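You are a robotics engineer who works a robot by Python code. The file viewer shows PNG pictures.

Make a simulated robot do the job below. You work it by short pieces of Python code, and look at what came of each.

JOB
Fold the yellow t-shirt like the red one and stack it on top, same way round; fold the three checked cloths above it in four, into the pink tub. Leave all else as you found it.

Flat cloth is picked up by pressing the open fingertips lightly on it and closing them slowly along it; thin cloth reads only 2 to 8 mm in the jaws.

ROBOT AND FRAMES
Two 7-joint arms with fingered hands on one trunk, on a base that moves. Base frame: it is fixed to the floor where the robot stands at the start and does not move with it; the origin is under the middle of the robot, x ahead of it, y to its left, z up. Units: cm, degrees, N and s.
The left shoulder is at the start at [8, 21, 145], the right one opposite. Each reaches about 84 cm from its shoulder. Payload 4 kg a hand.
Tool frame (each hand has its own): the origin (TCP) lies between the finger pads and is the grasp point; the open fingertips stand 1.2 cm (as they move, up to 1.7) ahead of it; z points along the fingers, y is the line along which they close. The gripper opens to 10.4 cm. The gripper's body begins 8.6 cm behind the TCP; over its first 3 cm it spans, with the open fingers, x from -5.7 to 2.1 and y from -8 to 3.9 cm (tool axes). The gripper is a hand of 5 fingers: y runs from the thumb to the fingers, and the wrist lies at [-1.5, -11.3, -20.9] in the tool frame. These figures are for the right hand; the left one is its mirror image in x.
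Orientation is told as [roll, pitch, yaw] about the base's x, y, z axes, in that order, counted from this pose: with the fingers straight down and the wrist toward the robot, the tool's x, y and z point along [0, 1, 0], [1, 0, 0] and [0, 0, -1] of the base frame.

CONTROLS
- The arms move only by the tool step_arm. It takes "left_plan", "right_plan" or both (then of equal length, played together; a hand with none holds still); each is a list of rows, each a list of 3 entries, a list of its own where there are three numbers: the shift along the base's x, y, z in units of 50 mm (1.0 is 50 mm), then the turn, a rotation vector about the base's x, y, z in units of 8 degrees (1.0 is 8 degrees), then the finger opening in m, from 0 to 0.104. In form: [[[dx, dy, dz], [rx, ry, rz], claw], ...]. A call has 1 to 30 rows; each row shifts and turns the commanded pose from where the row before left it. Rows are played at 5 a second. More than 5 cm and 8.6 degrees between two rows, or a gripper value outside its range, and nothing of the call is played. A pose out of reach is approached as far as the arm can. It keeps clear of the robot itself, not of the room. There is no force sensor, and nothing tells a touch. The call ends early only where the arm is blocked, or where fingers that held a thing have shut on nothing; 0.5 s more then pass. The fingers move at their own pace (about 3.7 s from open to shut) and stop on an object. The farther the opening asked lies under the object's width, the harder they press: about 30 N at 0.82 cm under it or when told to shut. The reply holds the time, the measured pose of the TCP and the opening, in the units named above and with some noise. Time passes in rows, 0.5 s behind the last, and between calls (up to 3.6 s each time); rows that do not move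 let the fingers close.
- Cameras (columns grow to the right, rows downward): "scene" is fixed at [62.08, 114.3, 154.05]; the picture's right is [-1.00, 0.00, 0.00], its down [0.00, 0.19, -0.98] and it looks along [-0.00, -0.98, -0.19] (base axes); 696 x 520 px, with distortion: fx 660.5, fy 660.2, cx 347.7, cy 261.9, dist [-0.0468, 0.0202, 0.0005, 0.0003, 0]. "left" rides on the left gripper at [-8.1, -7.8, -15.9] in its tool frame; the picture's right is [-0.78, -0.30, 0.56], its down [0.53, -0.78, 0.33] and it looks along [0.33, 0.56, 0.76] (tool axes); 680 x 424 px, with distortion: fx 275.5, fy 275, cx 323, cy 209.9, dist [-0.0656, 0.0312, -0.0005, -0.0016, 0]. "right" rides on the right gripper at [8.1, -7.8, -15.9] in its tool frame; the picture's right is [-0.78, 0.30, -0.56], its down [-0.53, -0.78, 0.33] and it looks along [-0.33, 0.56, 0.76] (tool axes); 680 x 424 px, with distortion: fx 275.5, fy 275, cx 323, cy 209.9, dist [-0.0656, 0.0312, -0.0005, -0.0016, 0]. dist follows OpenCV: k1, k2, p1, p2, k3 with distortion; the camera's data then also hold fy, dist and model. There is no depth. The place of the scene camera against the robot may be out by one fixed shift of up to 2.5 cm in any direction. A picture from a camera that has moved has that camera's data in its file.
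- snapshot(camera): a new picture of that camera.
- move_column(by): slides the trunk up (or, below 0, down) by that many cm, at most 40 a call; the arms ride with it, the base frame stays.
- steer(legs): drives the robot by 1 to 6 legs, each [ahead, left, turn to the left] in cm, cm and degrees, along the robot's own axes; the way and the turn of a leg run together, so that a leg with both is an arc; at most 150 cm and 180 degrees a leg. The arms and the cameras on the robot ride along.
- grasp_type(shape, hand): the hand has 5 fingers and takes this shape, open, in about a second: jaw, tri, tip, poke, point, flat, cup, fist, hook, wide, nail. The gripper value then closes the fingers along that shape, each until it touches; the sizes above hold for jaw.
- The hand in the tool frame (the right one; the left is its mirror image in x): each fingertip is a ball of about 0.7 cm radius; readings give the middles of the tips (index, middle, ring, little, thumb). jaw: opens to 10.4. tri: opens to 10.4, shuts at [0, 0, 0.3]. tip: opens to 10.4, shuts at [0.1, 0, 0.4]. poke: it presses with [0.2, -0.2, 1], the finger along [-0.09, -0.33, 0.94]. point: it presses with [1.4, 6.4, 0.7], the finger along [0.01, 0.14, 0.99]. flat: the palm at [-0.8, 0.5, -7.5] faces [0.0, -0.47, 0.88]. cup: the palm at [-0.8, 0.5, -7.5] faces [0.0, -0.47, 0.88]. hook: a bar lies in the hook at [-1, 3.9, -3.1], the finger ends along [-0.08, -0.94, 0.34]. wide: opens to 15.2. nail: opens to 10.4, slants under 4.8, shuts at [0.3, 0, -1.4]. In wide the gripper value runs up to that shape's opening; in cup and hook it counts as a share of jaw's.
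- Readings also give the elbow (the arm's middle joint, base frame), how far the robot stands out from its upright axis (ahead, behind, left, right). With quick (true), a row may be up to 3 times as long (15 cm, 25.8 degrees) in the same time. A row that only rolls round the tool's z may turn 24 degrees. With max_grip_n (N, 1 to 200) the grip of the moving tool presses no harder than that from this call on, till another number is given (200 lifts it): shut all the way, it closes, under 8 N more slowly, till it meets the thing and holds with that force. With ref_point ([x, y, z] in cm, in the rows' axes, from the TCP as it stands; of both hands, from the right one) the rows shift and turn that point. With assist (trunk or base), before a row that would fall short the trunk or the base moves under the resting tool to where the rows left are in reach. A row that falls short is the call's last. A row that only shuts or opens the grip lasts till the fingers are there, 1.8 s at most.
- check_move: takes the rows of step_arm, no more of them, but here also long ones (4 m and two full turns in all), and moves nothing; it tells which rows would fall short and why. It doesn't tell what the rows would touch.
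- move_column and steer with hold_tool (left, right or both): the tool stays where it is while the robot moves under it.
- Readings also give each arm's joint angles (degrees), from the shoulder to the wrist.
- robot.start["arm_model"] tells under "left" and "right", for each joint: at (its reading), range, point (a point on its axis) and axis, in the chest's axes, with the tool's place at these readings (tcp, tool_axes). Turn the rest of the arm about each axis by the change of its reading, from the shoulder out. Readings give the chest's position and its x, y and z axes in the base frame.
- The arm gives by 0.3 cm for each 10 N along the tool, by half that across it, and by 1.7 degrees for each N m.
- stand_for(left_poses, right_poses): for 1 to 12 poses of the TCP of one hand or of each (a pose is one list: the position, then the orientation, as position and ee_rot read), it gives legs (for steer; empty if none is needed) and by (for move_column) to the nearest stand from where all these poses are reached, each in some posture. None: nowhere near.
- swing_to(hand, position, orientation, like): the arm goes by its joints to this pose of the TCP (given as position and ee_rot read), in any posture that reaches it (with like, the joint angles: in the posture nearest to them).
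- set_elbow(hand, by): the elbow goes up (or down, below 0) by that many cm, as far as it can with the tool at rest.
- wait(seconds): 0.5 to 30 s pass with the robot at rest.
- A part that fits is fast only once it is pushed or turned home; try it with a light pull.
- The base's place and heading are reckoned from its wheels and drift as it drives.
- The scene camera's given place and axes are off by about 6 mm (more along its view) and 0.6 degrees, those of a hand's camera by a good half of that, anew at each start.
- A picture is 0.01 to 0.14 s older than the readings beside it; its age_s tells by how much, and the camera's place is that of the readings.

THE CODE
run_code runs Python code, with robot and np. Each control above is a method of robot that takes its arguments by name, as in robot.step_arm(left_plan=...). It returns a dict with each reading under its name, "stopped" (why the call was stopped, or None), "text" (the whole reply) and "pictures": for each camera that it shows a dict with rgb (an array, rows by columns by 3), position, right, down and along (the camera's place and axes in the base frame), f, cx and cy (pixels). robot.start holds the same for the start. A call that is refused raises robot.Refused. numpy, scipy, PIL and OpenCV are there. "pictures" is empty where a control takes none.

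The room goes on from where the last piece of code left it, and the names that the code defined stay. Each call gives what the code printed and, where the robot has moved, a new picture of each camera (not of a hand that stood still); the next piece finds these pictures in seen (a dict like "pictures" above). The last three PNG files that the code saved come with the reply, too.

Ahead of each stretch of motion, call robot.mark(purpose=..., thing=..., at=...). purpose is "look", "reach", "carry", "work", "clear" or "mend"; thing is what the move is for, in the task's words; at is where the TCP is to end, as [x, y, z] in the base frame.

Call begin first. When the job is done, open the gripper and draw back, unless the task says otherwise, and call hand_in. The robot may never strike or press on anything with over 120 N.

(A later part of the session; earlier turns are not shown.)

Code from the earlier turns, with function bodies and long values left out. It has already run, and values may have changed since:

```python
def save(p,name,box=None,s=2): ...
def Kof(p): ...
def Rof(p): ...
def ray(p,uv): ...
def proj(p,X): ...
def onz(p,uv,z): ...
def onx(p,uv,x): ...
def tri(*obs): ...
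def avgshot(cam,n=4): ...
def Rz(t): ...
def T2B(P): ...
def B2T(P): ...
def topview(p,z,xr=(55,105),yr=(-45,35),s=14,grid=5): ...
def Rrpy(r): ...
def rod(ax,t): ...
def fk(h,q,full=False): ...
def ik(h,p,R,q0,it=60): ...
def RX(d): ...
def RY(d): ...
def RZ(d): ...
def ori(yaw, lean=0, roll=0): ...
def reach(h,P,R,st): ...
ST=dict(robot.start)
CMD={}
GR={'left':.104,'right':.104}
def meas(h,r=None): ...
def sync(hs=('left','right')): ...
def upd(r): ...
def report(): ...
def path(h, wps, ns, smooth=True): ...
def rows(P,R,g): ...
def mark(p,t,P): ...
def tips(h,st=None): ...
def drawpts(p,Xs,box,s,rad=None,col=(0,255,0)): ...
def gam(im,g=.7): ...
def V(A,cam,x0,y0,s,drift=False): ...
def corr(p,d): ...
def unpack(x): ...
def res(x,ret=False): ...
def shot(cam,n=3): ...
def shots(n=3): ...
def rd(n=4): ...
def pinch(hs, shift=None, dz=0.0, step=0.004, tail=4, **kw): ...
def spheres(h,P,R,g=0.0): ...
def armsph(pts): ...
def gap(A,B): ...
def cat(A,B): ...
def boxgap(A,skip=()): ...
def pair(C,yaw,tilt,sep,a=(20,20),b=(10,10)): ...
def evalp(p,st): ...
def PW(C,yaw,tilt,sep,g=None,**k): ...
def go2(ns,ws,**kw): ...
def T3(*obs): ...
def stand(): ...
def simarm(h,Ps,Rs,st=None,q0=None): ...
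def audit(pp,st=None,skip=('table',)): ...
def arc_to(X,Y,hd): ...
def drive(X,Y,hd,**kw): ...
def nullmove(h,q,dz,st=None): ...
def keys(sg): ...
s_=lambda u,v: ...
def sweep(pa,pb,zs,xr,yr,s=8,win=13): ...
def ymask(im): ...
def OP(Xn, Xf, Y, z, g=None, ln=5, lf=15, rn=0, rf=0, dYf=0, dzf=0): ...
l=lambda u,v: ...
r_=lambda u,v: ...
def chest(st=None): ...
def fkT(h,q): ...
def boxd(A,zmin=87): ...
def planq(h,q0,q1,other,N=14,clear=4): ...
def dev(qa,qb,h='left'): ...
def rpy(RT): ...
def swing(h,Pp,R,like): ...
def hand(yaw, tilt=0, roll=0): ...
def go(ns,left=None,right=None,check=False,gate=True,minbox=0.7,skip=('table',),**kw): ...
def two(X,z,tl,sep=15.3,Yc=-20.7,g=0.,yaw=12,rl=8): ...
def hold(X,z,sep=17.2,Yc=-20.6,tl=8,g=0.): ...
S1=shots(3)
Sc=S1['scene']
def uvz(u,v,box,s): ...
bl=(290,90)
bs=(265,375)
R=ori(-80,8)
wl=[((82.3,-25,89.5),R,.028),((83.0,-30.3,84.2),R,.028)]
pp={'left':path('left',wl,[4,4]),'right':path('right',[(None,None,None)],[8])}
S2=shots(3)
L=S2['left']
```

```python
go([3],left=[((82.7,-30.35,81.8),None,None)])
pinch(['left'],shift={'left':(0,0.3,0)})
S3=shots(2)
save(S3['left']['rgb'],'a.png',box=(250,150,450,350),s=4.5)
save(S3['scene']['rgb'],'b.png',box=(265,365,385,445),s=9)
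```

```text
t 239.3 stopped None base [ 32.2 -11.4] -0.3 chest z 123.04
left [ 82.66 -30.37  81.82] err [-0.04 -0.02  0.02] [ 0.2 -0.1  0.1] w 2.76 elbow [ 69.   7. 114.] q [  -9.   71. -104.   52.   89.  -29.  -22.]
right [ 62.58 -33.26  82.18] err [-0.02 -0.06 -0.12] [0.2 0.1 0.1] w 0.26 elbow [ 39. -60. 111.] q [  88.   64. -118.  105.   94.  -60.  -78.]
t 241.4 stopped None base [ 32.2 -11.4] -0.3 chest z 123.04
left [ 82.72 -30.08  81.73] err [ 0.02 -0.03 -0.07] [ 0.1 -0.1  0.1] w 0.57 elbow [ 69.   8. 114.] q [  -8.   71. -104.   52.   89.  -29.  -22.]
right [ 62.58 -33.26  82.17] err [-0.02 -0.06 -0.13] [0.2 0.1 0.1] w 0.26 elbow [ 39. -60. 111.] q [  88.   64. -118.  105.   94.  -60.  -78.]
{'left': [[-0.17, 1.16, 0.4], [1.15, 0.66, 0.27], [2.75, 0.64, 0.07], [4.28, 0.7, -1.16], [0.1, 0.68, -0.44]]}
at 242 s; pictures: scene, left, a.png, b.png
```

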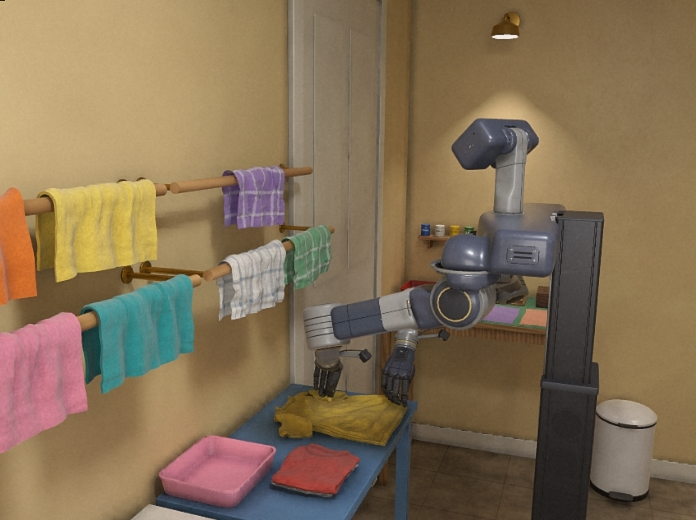

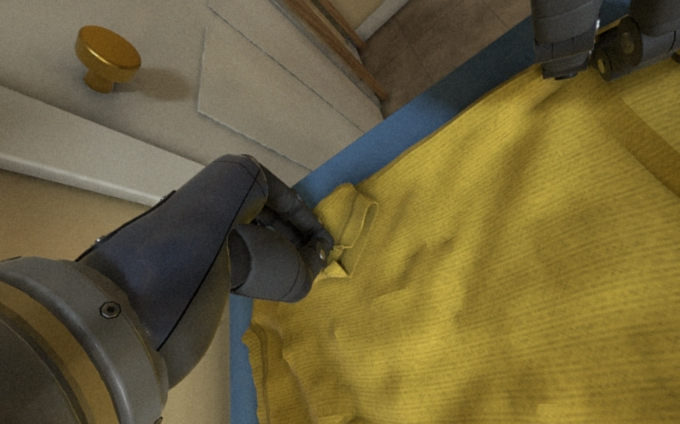

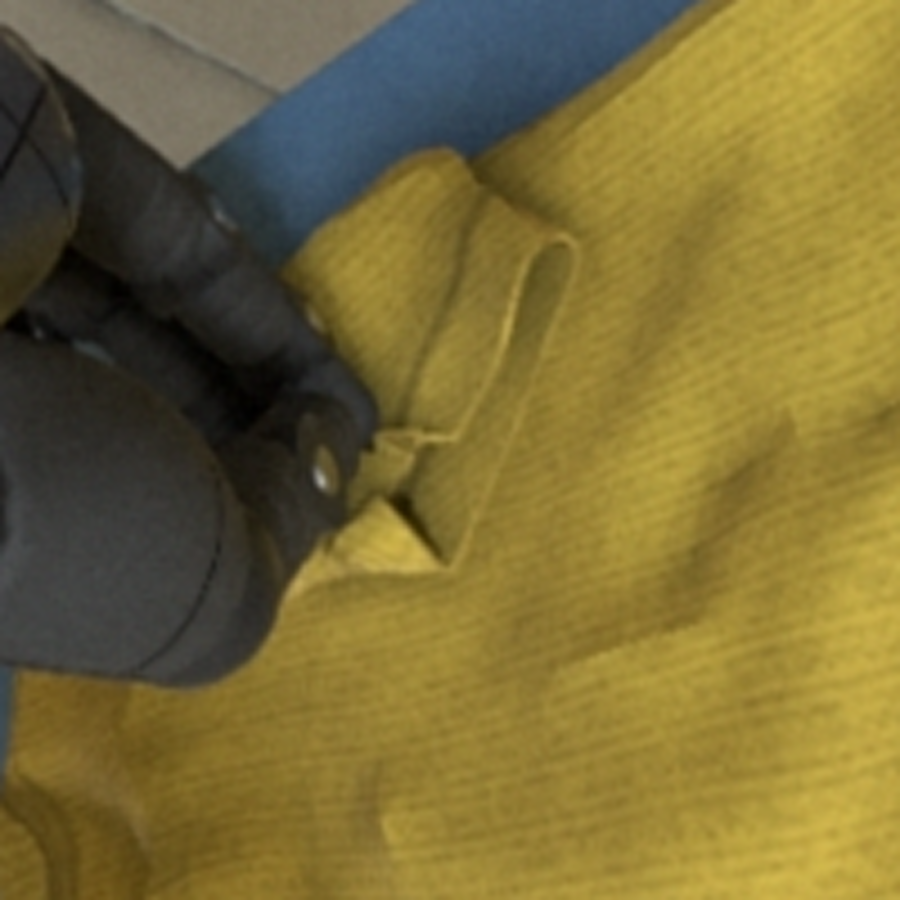

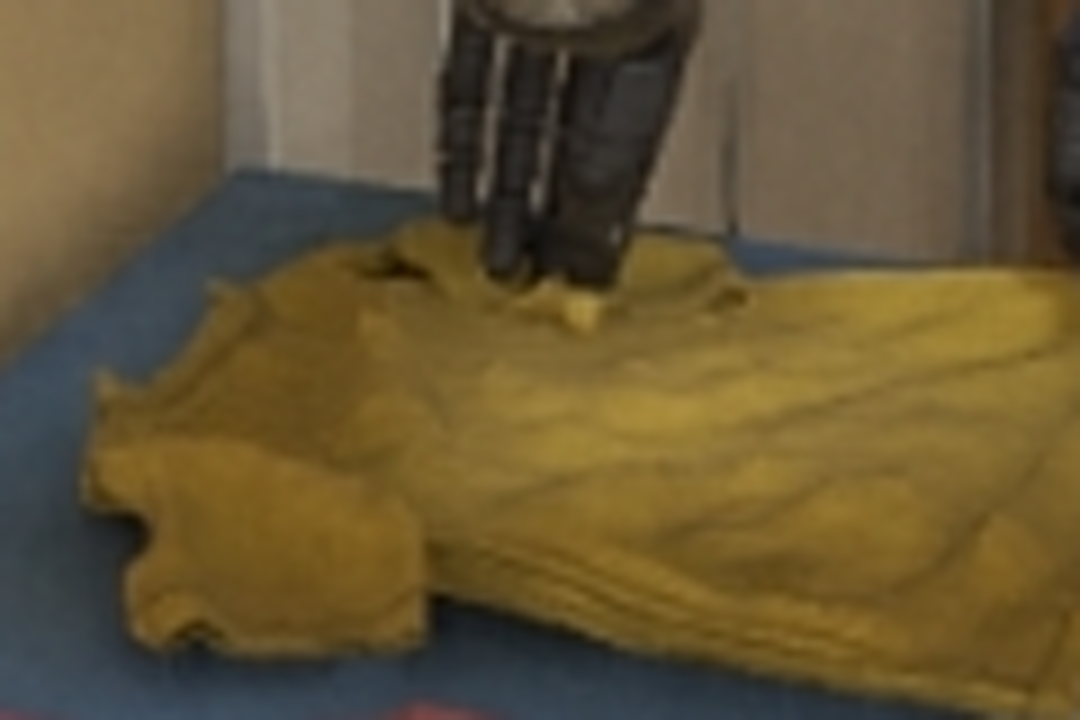

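```python
mark('work','yellow t-shirt',(83.5,-22,82.5))
wl=[((83.2,-30.3,85.0),None,0.),((83.8,-27.0,86.3),None,0.)]
wr=[((62.6,-32.3,84.2),None,0.),((62.6,-29.3,85.0),None,0.)]
go([3,3],left=wl,right=wr)
S3=shots(2)
save(np.hstack([S3['left']['rgb'],S3['right']['rgb']]),'h.png',s=1.3)
save(topview(S3['left'],80.6,xr=(57,97),yr=(-42,-12),s=22),'t.png',s=1)
save(S3['scene']['rgb'],'b.png',box=(265,365,425,455),s=8)
```

```text
t 243.2 stopped stopped in row 6 (left hand): the held thing left the tool; the commanded pose is now the measured one base [ 32.2 -11.4] -0.3 chest z 123.05
left [ 83.81 -26.93  86.25] err [ 0.01  0.07 -0.05] [ 0.  -0.2  0.1] w 0.03 elbow [ 70.  11. 116.] q [  -1.   76. -104.   61.   90.  -33.  -22.]
right [ 62.58 -29.31  84.94] err [-0.02 -0.01 -0.06] [0.1 0.2 0.1] w 0.26 elbow [ 41. -60. 111.] q [  84.   64. -115.  112.   90.  -59.  -66.]
clock: 243.2
left_position: [69.55, -53.97, 86.25]
left_ee_rot: [8.1, -1.4, -100.0]
left_width: 0.03
left_shape: jaw
left_fingertips: [[-0.8, 0.44, 0.23], [1.15, 0.33, 0.27], [2.77, 0.46, 0.03], [4.35, 0.65, -1.18], [0.15, 1.27, -0.52]]
left_joint angles: [-0.6, 76.1, -103.5, 61.2, 89.5, -32.7, -21.6]
left_elbow: [69.3, -13.3, 116.3]
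right_position: [48.78, -48.95, 84.94]
right_ee_rot: [0.2, -0.1, 70.1]
right_width: 0.26
right_shape: jaw
right_fingertips: [[0.52, 1.04, 0.44], [-1.22, 0.72, 0.33], [-2.8, 0.44, 0.03], [-4.28, 0.59, -1.21], [0.03, 0.59, -0.25]]
right_joint angles: [83.9, 64.2, -115.4, 111.6, 90.4, -59.3, -66.2]
right_elbow: [18.2, -70.2, 110.8]
left joints allow a turn about the tool's z of: [50.0, 0.0]
right joints allow a turn about the tool's z of: [90.0, -210.0]
trunk travel left (down, up): [-60.6, 23.4]
robot x, y, heading: [26.39, -21.69, -20.3]
stands out: [57.0, 27.0, 30.0, 56.0]
chest position: [26.81, -21.78, 123.05]
chest axes: [[0.9378, -0.3472, -0.0026], [0.3472, 0.9378, 0.0004], [0.0023, -0.0013, 1.0]]
stopped in row 6 (left hand): the held thing left the tool; the commanded pose is now the measured one
Traceback (most recent call last):
  File "code88", line 4, in <module>
    go([3,3],left=wl,right=wr)
    ~~^^^^^^^^^^^^^^^^^^^^^^^^
  File "code66", line 13, in go
    r=_go(ns,left=left,right=right,**kw)
  File "code7", line 46, in go
    if r['stopped']: print(r['text']); raise RuntimeError('stopped')
                                       ^^^^^^^^^^^^^^^^^^^^^^^^^^^^^
RuntimeError: stopped
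at 243 s; pictures: scene, right, left
```

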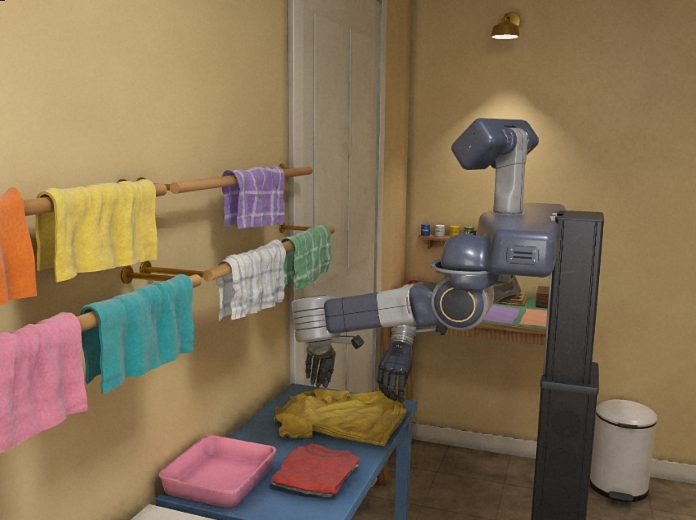

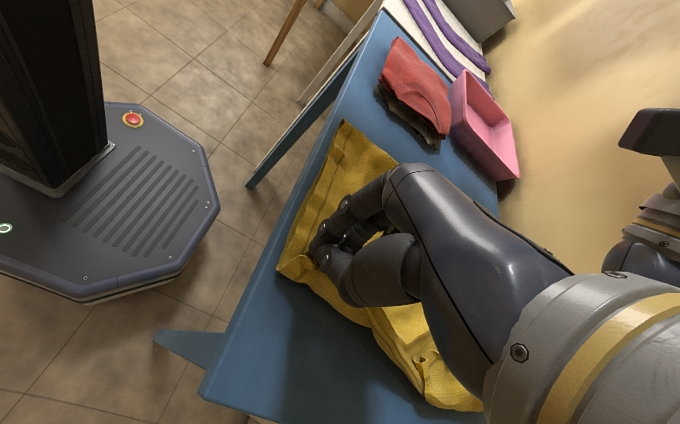

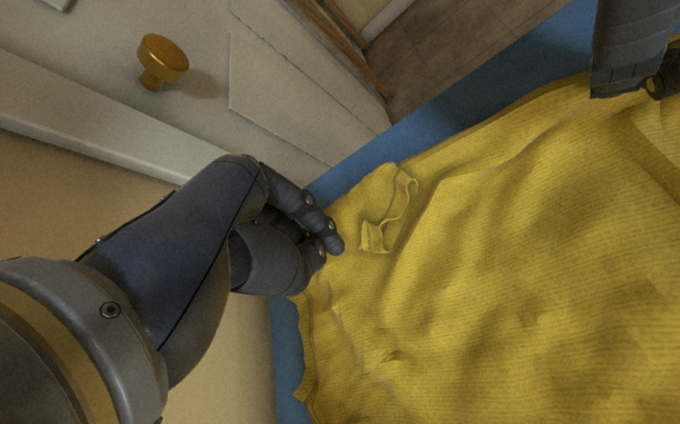

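```python
sync()
S3=shots(3)
save(np.hstack([S3['left']['rgb'],S3['right']['rgb']]),'h.png',s=1.3)
save(topview(S3['left'],80.8,xr=(57,97),yr=(-42,-12),s=24),'t.png',s=1)
save(S3['scene']['rgb'],'b.png',box=(265,365,425,455),s=8)
print(CMD,GR)
```

```text
{'left': (array([ 83.81444891, -26.92770978,  86.25      ]), array([[ 9.74385186e-01,  1.73596342e-01,  1.42960903e-01],
       [ 1.75306028e-01, -9.84513778e-01,  6.46284446e-04],
       [ 1.40859171e-01,  2.44321782e-02, -9.89728126e-01]])), 'right': (array([ 62.58009206, -29.3142112 ,  84.94      ]), array([[-0.99999237, -0.00174533, -0.00349369],
       [-0.00175141,  0.99999695,  0.00173922],
       [ 0.00349065,  0.00174533, -0.99999238]]))} {'left': np.float64(0.0), 'right': np.float64(0.0)}
at 243 s; pictures: h.png, t.png, b.png
```

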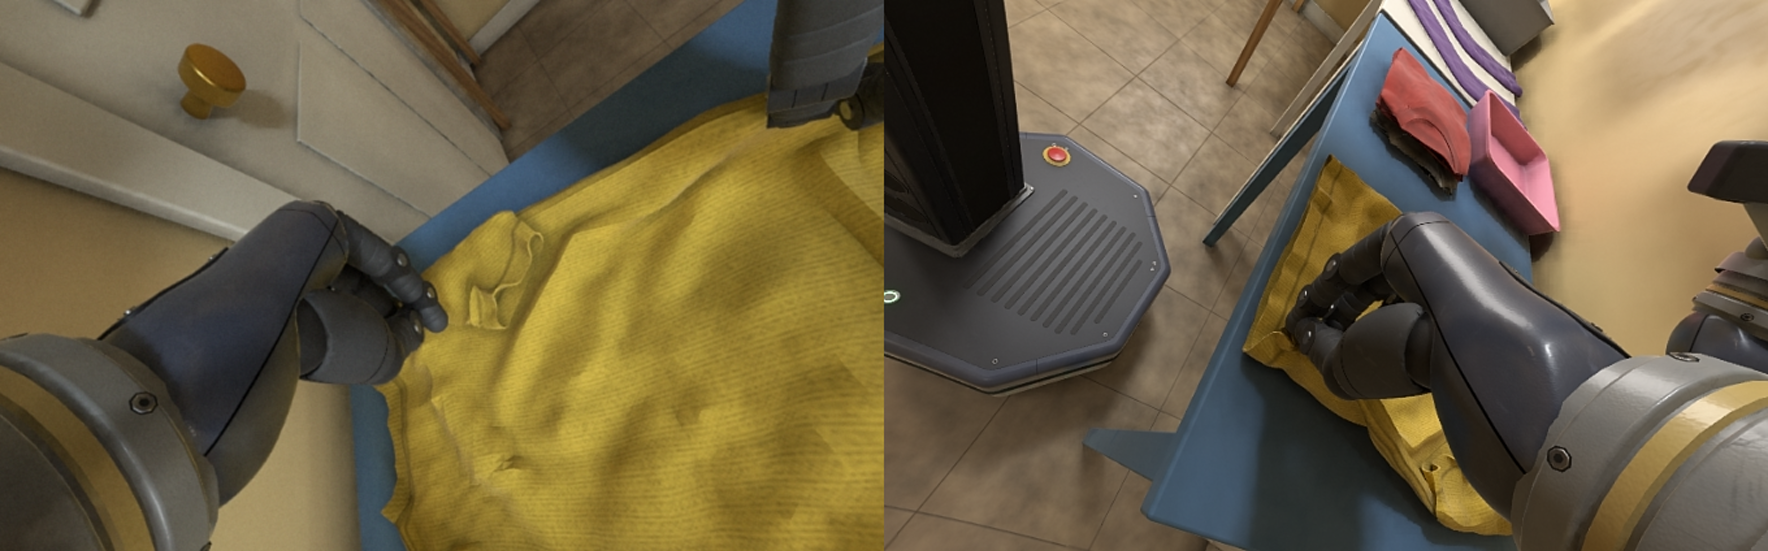

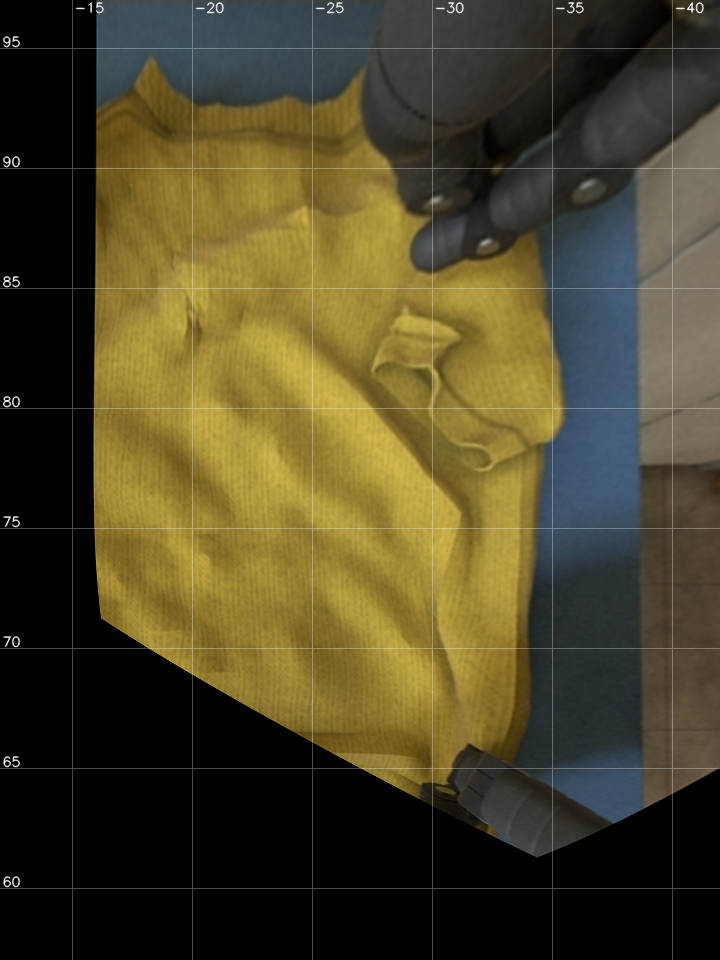

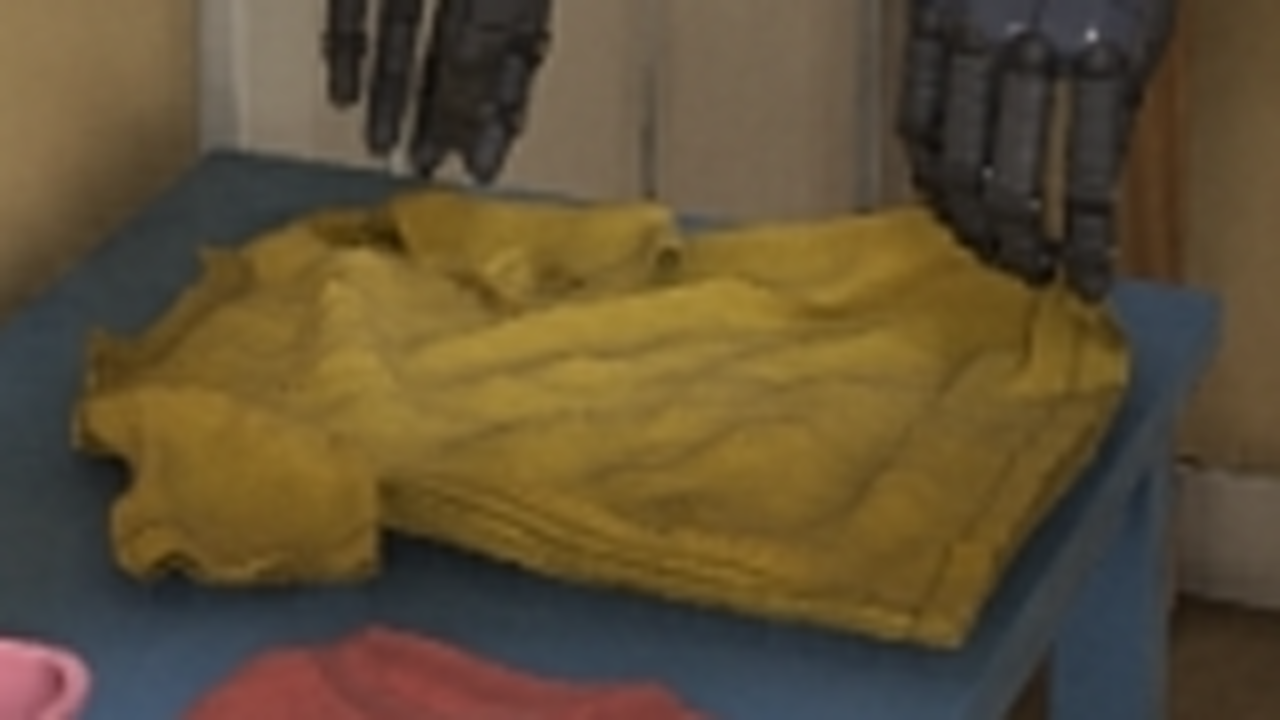

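```python
mark('mend','yellow t-shirt sleeve',(83,-29.6,81.6))
R=ori(-82,8,-3)
print((np.array([[-.6,2.75,.41],[1.04,2.8,.42],[0,-2.8,.26]])@R.T+[83,-29.6,81.6]).round(2))
go([4,3,3],left=[((83.4,-28.3,85.6),R,.022),((83.0,-29.6,84.0),R,.04),((83.0,-29.6,81.62),R,.04)])
S3=shots(2)
save(S3['left']['rgb'],'a.png',box=(250,150,450,350),s=4.5)
print(B2T(tips('left')).round(2))
```

```text
[[ 82.85 -32.43  81.31]
 [ 84.46 -32.24  81.52]
 [ 82.65 -26.85  81.14]]
t 245.9 stopped None base [ 32.2 -11.4] -0.3 chest z 122.97
left [ 82.99 -29.66  81.59] err [-0.01 -0.06 -0.03] [0.1 0.1 0.3] w 4.16 elbow [ 69.   9. 112.] q [  -6.   68. -101.   52.   93.  -28.  -32.]
right [ 62.55 -29.4   84.89] err [-0.03 -0.09 -0.05] [ 0.1 -0.1 -0. ] w 0.26 elbow [ 41. -60. 111.] q [  84.   64. -115.  112.   90.  -59.  -66.]
[[ 82.86 -32.44  81.34]
 [ 84.47 -32.17  81.54]
 [ 86.15 -31.9   82.13]
 [ 87.45 -31.71  83.58]
 [ 82.68 -26.89  81.17]]
at 246 s; pictures: scene, left, a.png
```

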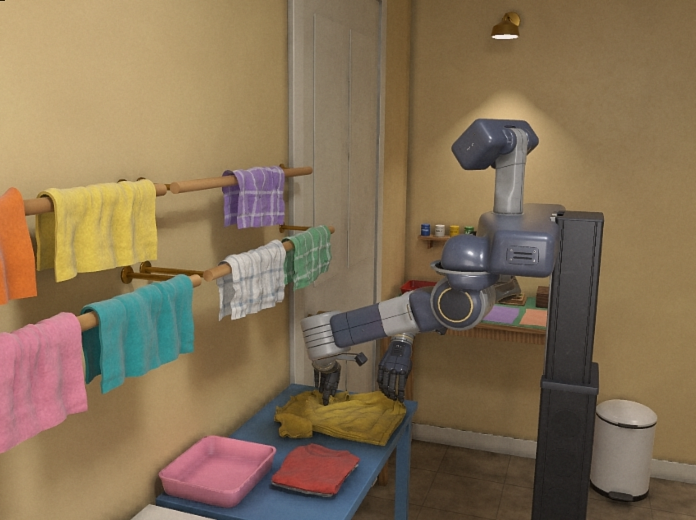

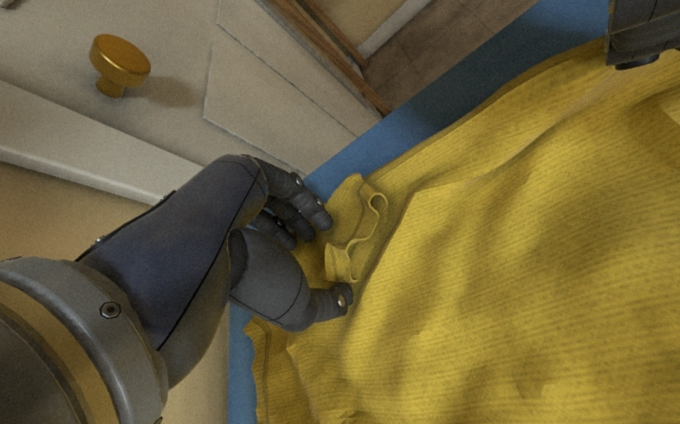

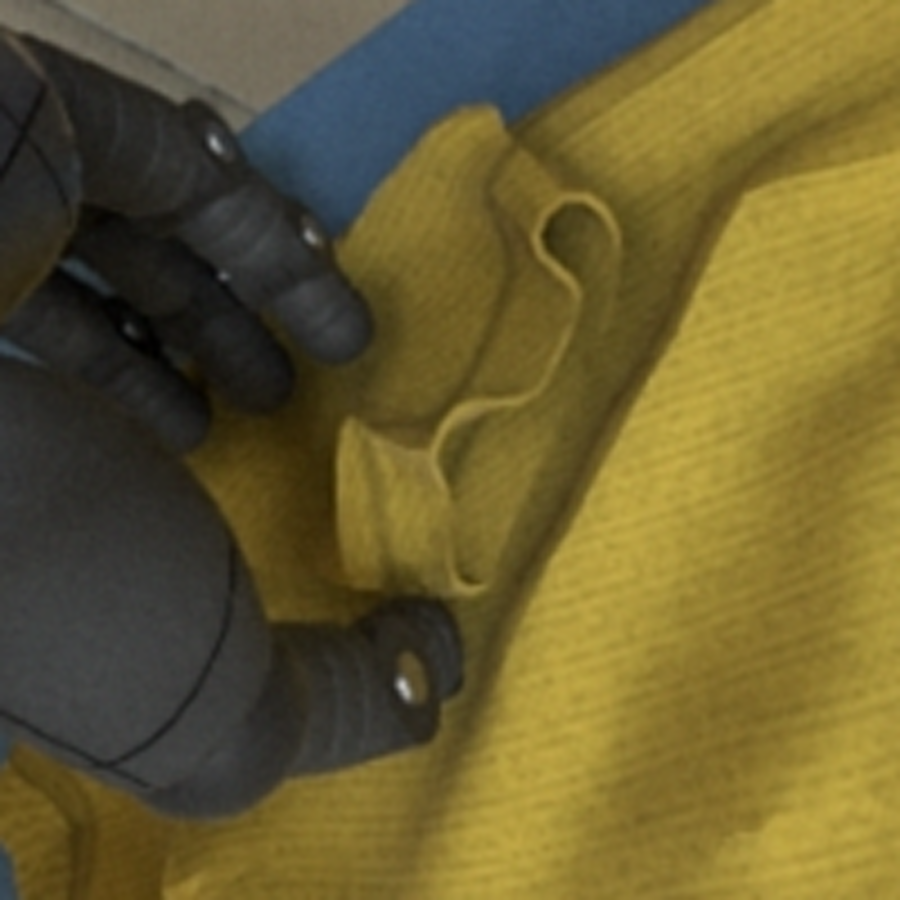

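```python
pinch(['left'],shift={'left':(0,-0.6,0)},max_grip_n=12)
S3=shots(2)
save(S3['left']['rgb'],'a.png',box=(250,150,450,350),s=4.5)
```

```text
t 249.1 stopped None base [ 32.2 -11.4] -0.3 chest z 122.97
left [ 83.   -30.25  81.6 ] err [ 0.   -0.05 -0.02] [0.1 0.1 0.2] w 0.86 elbow [ 68.   8. 112.] q [  -7.   68. -100.   51.   93.  -29.  -32.]
right [ 62.55 -29.4   84.92] err [-0.03 -0.09 -0.02] [ 0.1 -0.1 -0. ] w 0.26 elbow [ 41. -60. 111.] q [  84.   64. -115.  112.   90.  -59.  -66.]
{'left': [[-0.63, 0.88, 0.3], [1.13, 0.81, 0.35], [2.86, 0.75, 0.06], [4.27, 0.91, -1.25], [-0.07, -0.52, 0.0]]}
at 249 s; pictures: scene, left, a.png
```

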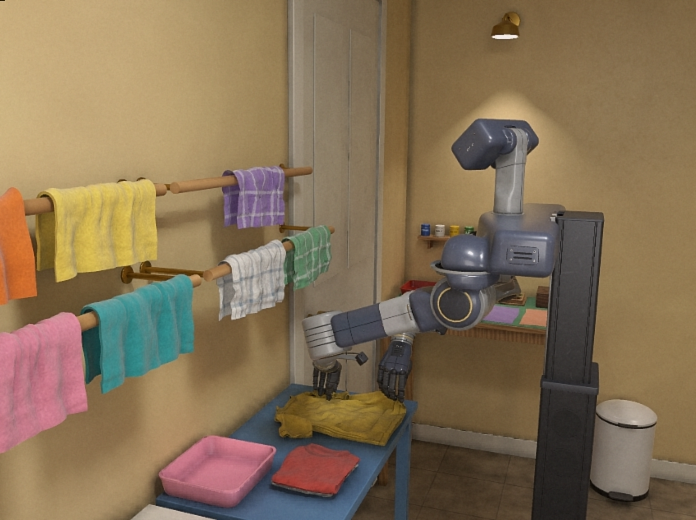

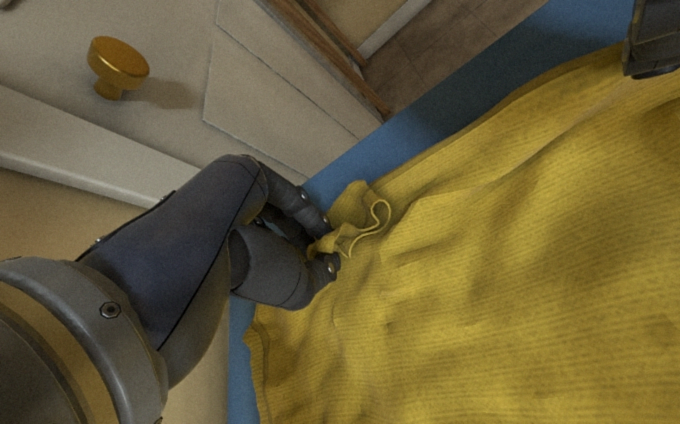

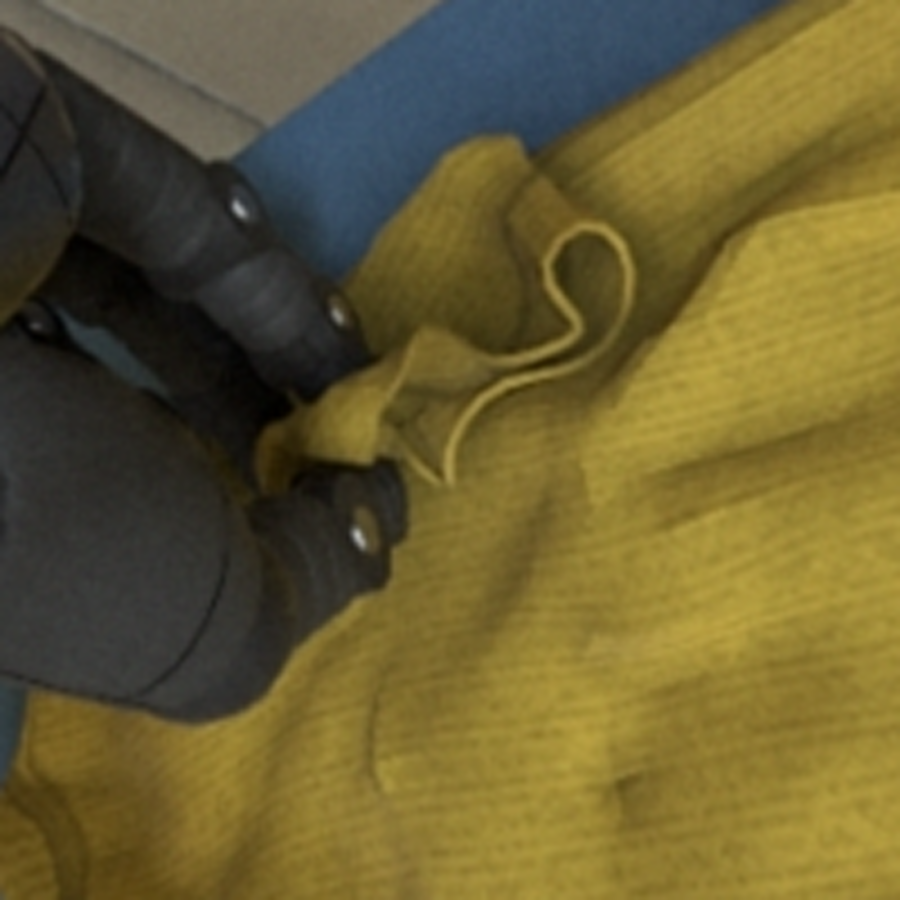

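```python
mark('work','yellow t-shirt',(83.5,-22,82.5))
go([3],left=[((83.2,-30.0,84.8),None,0.)])
S3=shots(2)
save(S3['left']['rgb'],'a.png',box=(230,120,480,370),s=3.6)
save(S3['scene']['rgb'],'b.png',box=(265,365,425,455),s=8)
save(S3['right']['rgb'],'c.png',box=(300,230,560,424),s=3.6)
```

```text
t 250.2 stopped None base [ 32.2 -11.4] -0.3 chest z 122.97
left [ 83.2  -30.04  84.81] err [ 0.   -0.04  0.01] [0.1 0.1 0.2] w 0.65 elbow [ 69.   9. 114.] q [  -5.   72. -100.   56.   91.  -31.  -28.]
right [ 62.55 -29.4   84.92] err [-0.03 -0.09 -0.02] [ 0.1 -0.1 -0. ] w 0.26 elbow [ 41. -60. 111.] q [  84.   64. -115.  112.   90.  -59.  -66.]
at 250 s; pictures: scene, left, a.png, b.png, c.png
```

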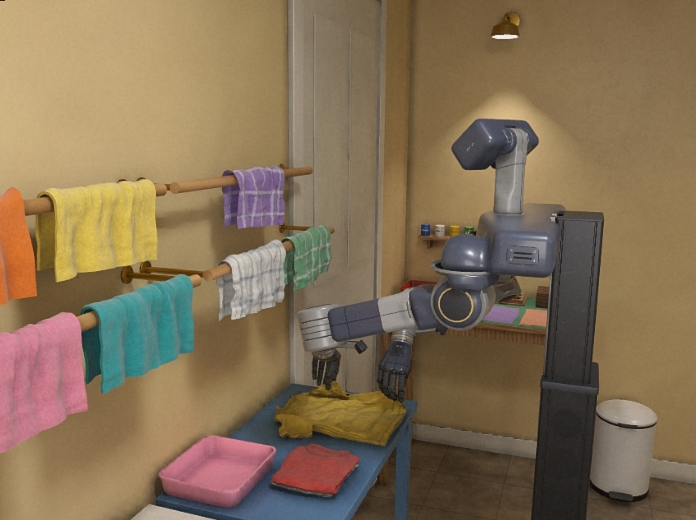

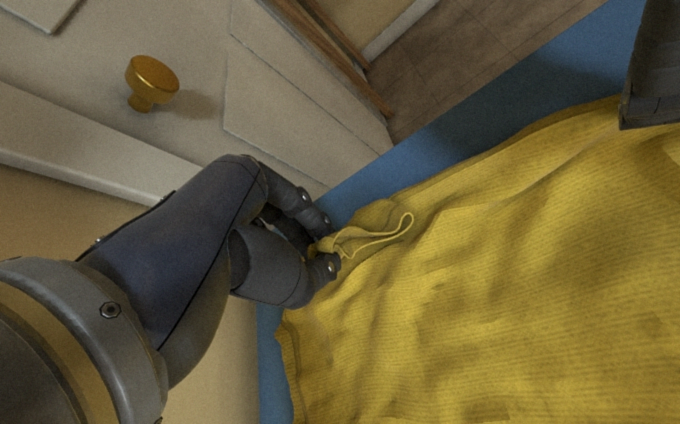

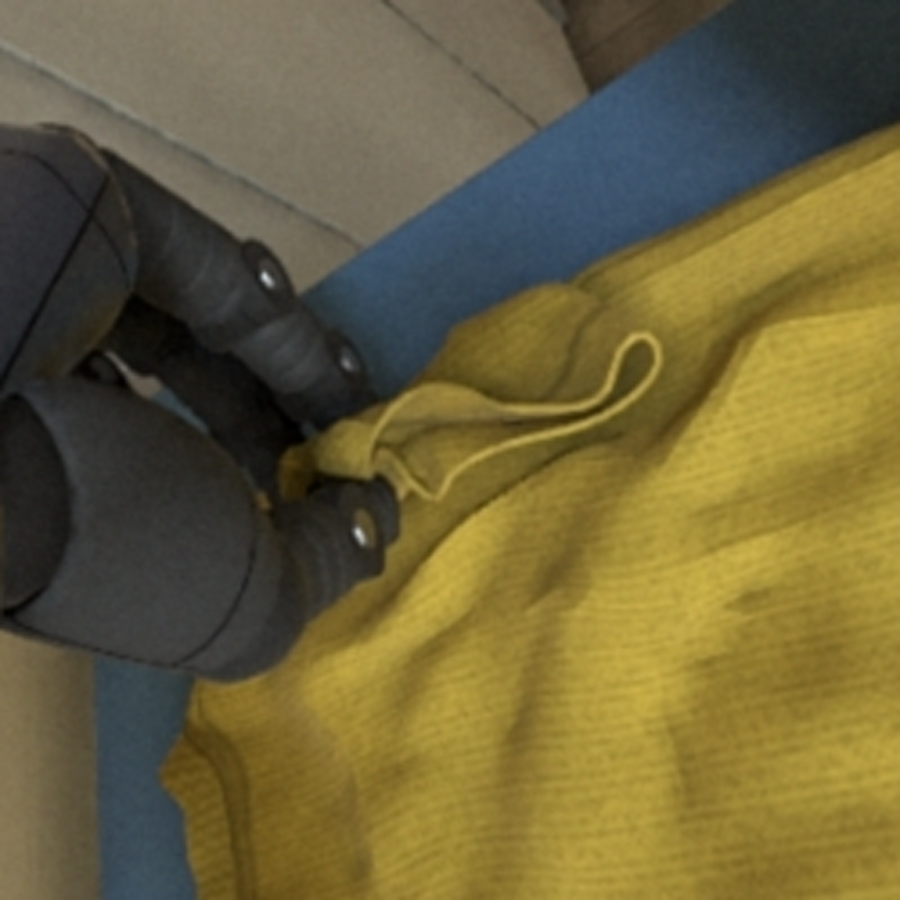

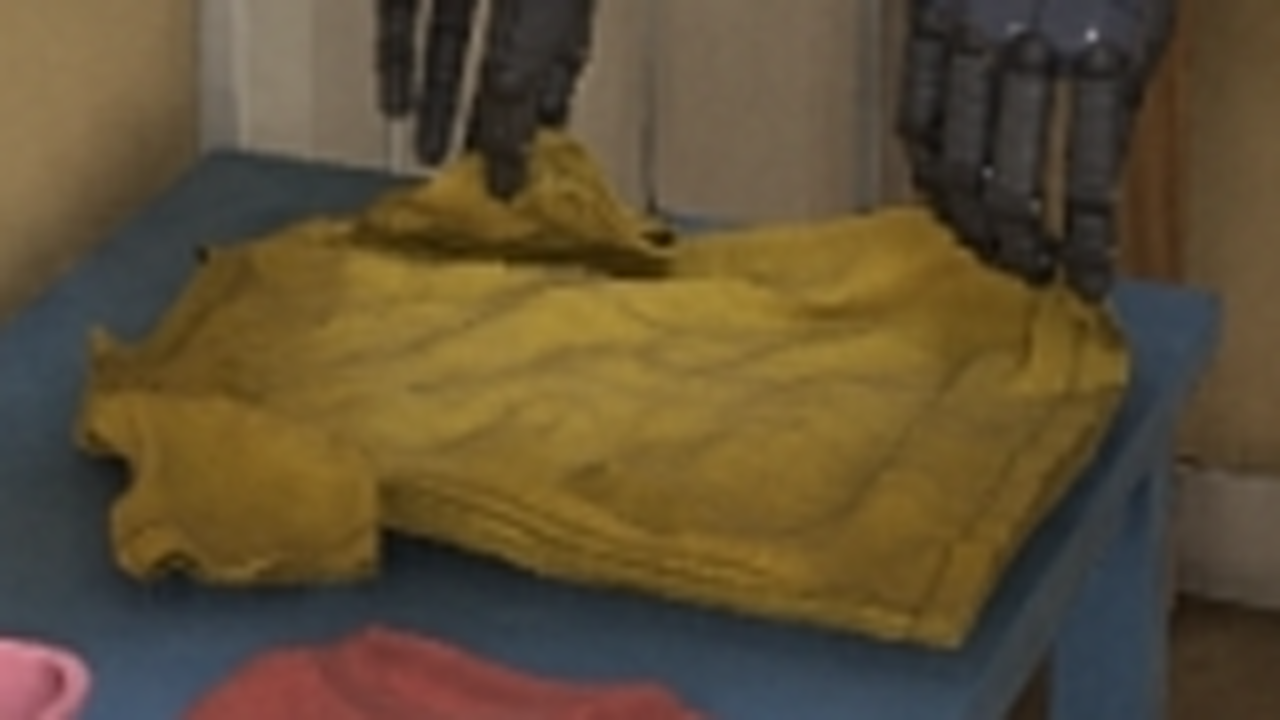

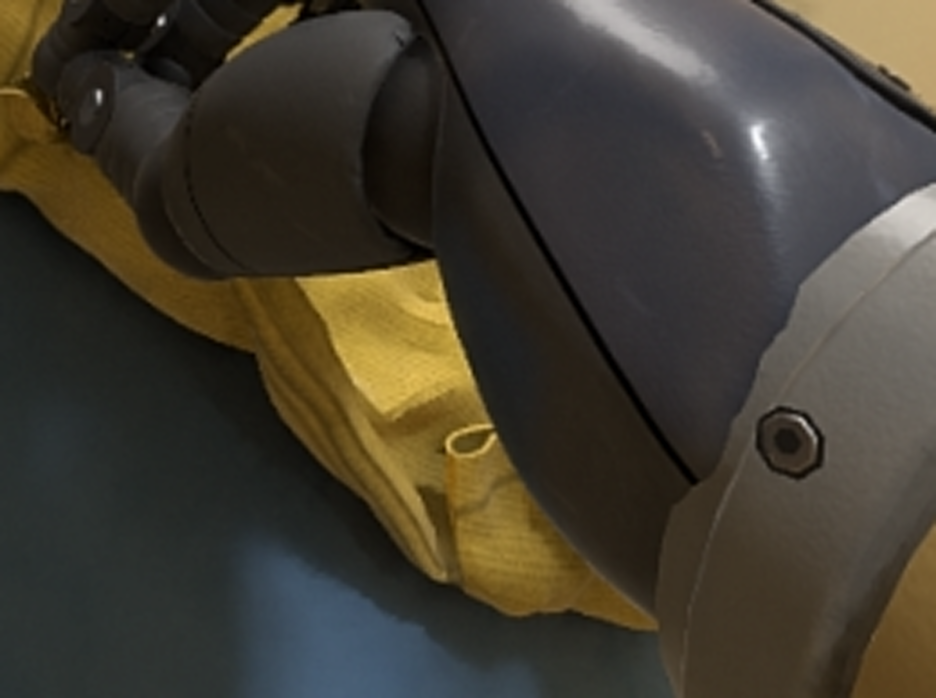

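```python
wl=[((83.6,-27.8,88.0),None,0.),((84.2,-22.5,86.6),None,0.)]
wr=[((62.6,-28.0,85.2),None,0.),((62.6,-25.8,84.3),None,0.)]
go([3,4],left=wl,right=wr)
S3=shots(2)
save(np.hstack([S3['left']['rgb'],S3['right']['rgb']]),'h.png',s=1.3)
save(topview(S3['left'],80.8,xr=(57,97),yr=(-42,-7),s=24),'t.png',s=1)
save(S3['scene']['rgb'],'b.png',box=(265,365,425,455),s=8)
```

```text
t 252.0 stopped None base [ 32.2 -11.4] -0.3 chest z 123.13
left [ 84.2  -22.53  86.61] err [ 0.   -0.03  0.01] [-0.   0.1  0.2] w 0.65 elbow [ 69.  16. 115.] q [  10.   74. -101.   67.   93.  -33.  -32.]
right [ 62.61 -25.86  84.34] err [ 0.01 -0.06  0.04] [0.1 0.  0.1] w 0.26 elbow [ 44. -59. 110.] q [  79.   61. -116.  112.   85.  -56.  -59.]
at 252 s; pictures: scene, right, left, h.png, t.png, b.png
```

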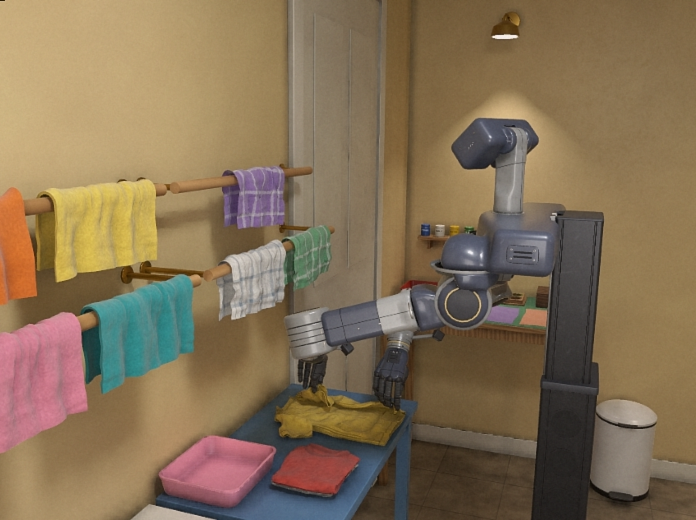

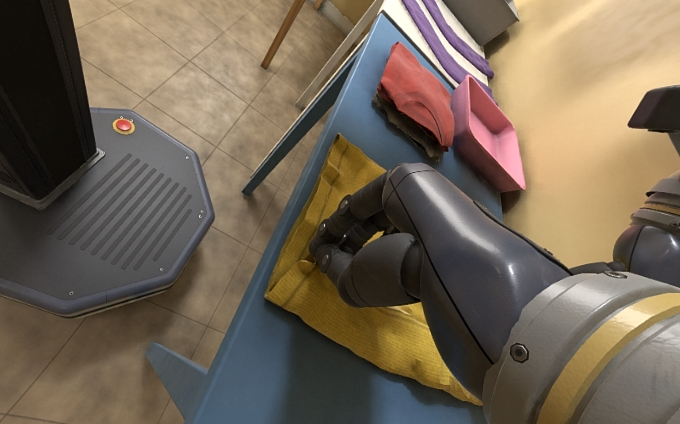

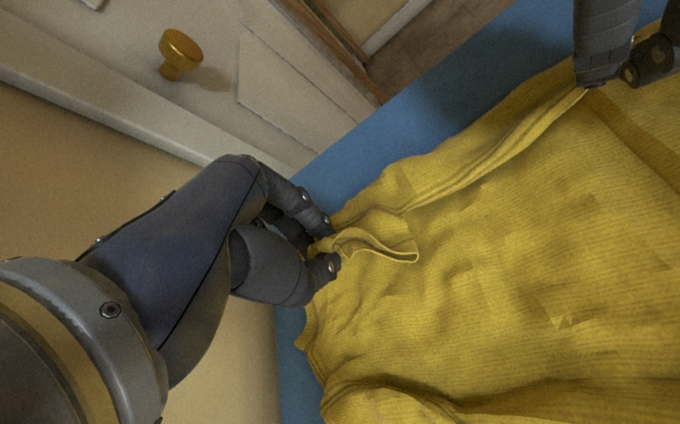

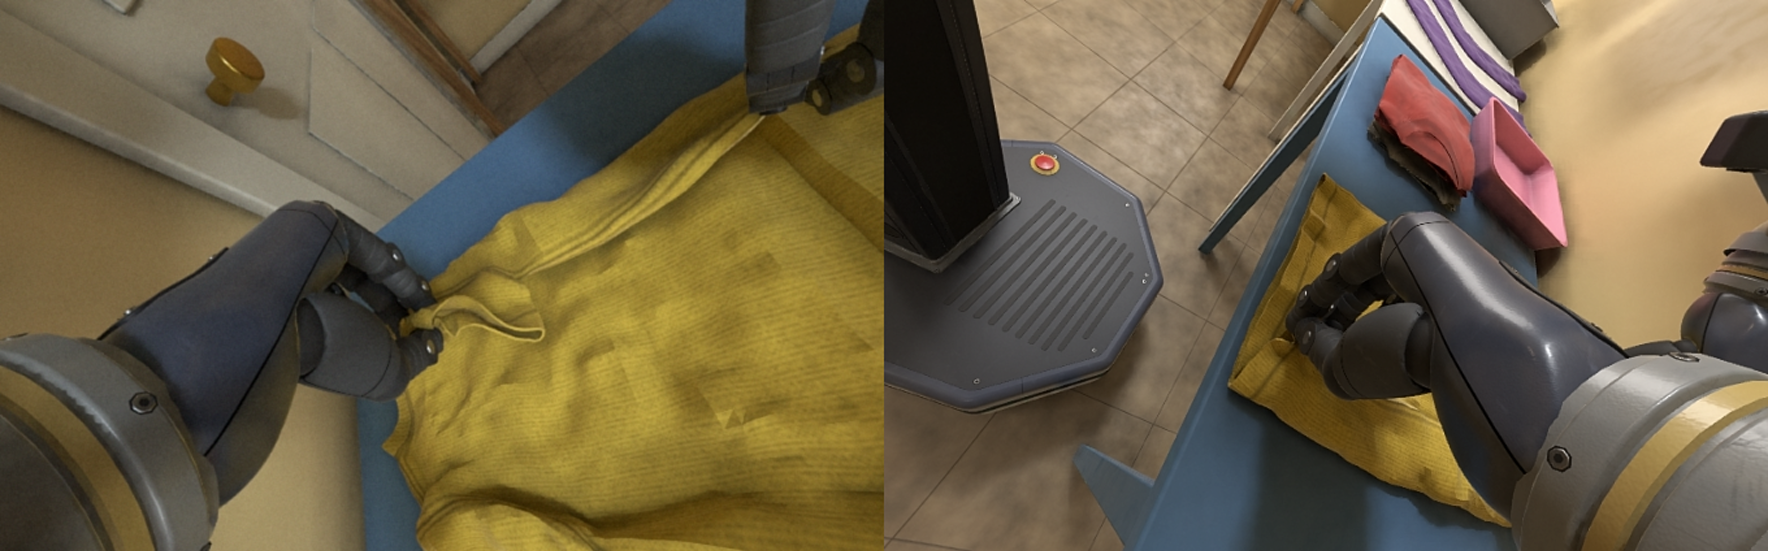

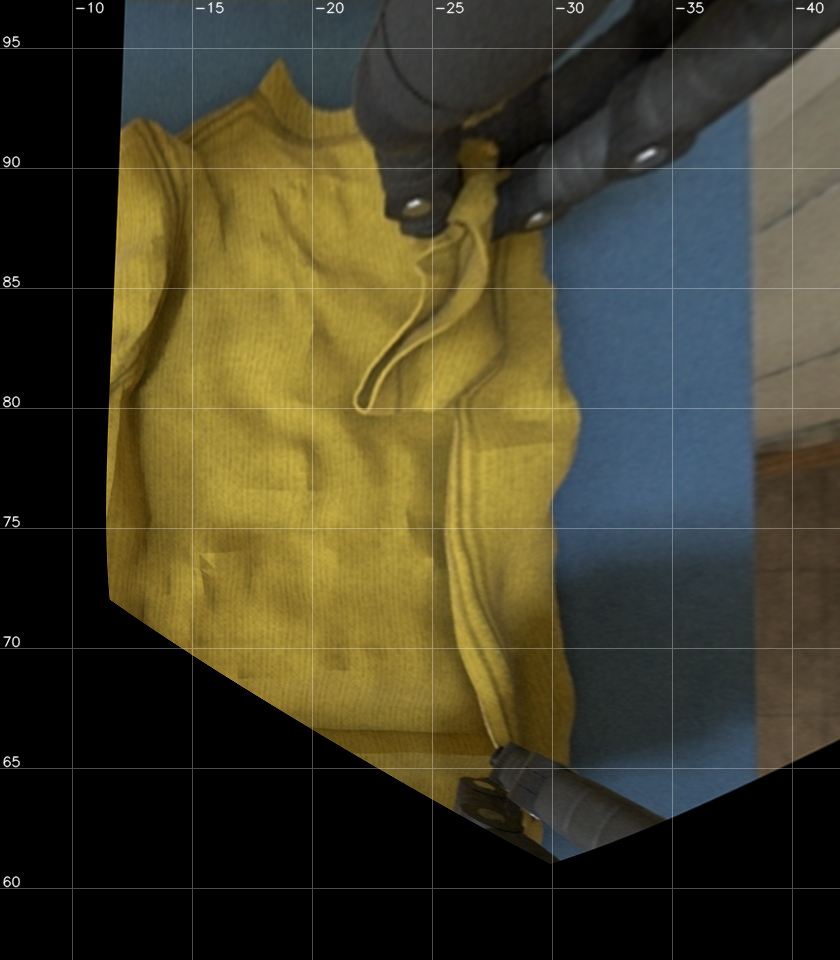

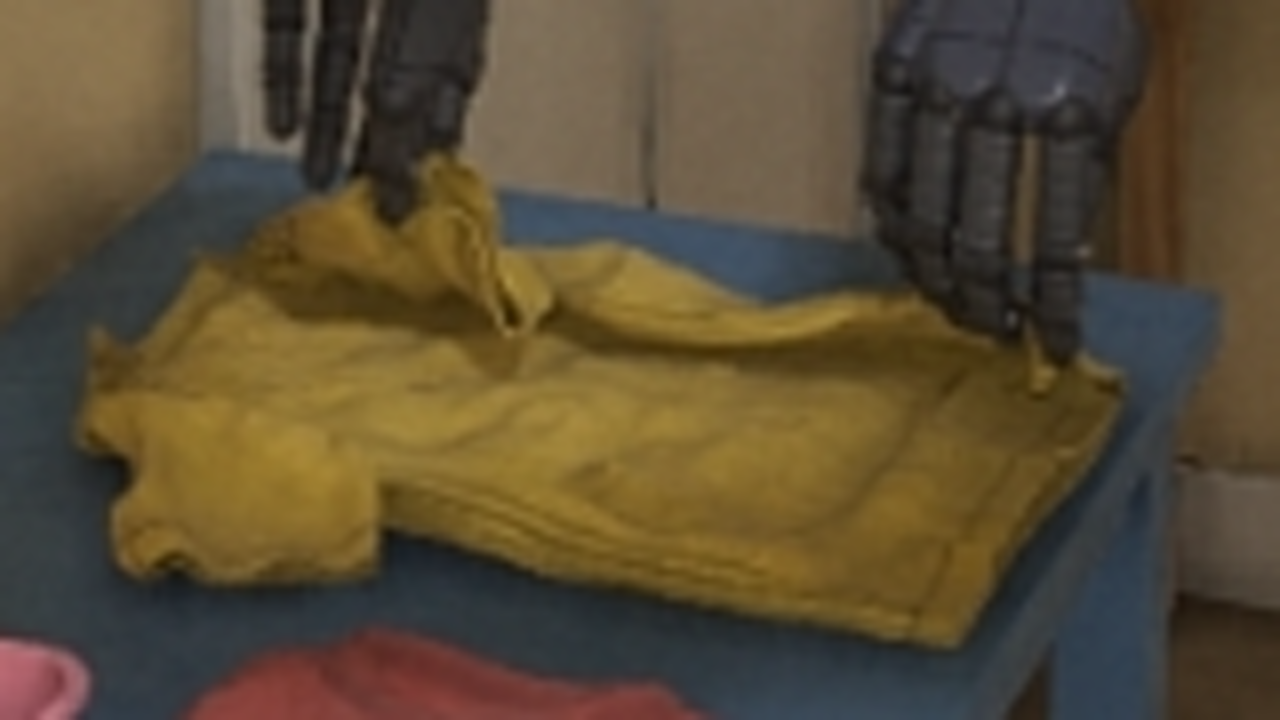

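```python
a=topview(S3['right'],80.6,xr=(57,97),yr=(-42,-7),s=22)
save(a,'t.png',s=1)
```

```text
at 252 s; pictures: t.png
```

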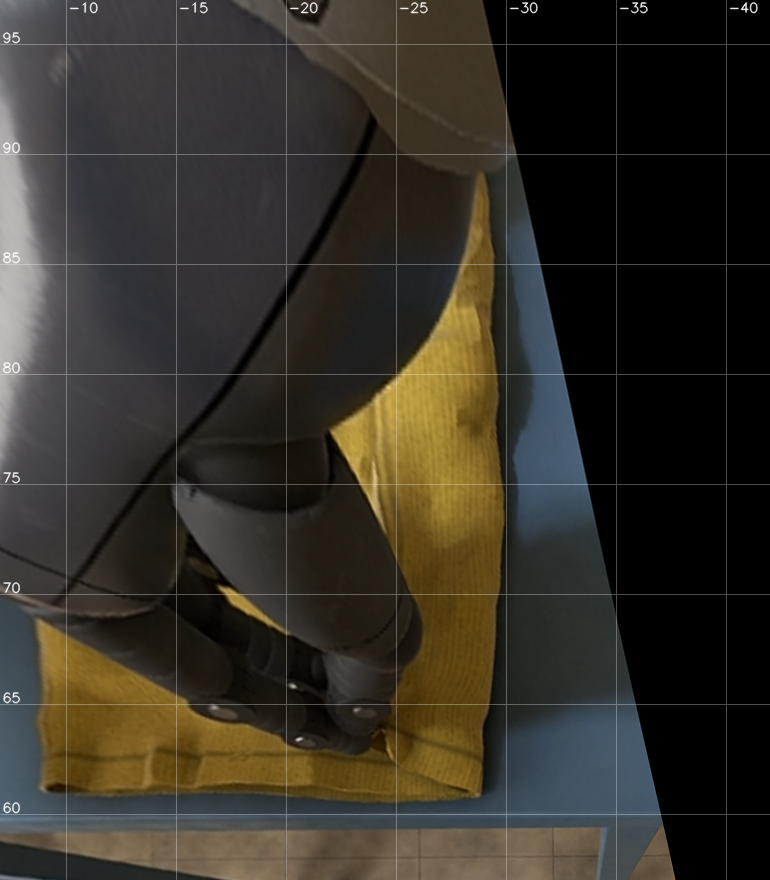

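```python
wl=[((84.0,-21.7,82.7),None,0.)]
wr=[((62.6,-26.0,82.2),None,0.)]
go([4],left=wl,right=wr)
mark('clear','yellow t-shirt',(84,-17,88))
wl=[((84.0,-21.2,82.7),None,.014),((84.0,-20.2,82.9),None,.03),((84.0,-18.5,87.5),None,.036)]
wr=[((62.6,-25.5,82.2),None,.014),((62.6,-24.4,82.4),None,.03),((62.8,-22,87.0),None,.036)]
go([2,3,3],left=wl,right=wr)
S3=shots(3)
save(np.hstack([S3['left']['rgb'],S3['right']['rgb']]),'h.png',s=1.3)
save(np.hstack([topview(S3[h],80.8,xr=(57,97),yr=(-37,-2),s=22) for h in ('left','right')]),'t.png',s=1)
save(S3['scene']['rgb'],'b.png',box=(265,365,425,455),s=8)
```

```text
t 253.6 stopped None base [ 32.2 -11.4] -0.3 chest z 123.03
left [ 83.94 -21.68  82.68] err [-0.06  0.02 -0.02] [0.1 0.1 0.2] w 0.65 elbow [ 68.  16. 113.] q [  10.   69. -103.   64.   93.  -30.  -37.]
right [ 62.53 -26.09  82.21] err [-0.07 -0.09  0.01] [ 0.1 -0.1 -0. ] w 0.26 elbow [ 43. -58. 109.] q [  80.   60. -119.  110.   84.  -55.  -62.]
t 255.8 stopped None base [ 32.2 -11.4] -0.3 chest z 123.01
left [ 83.91 -18.51  87.52] err [-0.09 -0.01  0.02] [0.1 0.  0.2] w 3.59 elbow [ 68.  20. 116.] q [  17.   75. -102.   73.   94.  -34.  -34.]
right [ 62.76 -22.04  87.06] err [-0.04 -0.04  0.06] [ 0.1 -0.1  0.1] w 3.3 elbow [ 47. -58. 109.] q [  71.   60. -112.  116.   80.  -58.  -47.]
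at 256 s; pictures: scene, right, left, h.png, t.png, b.png
```

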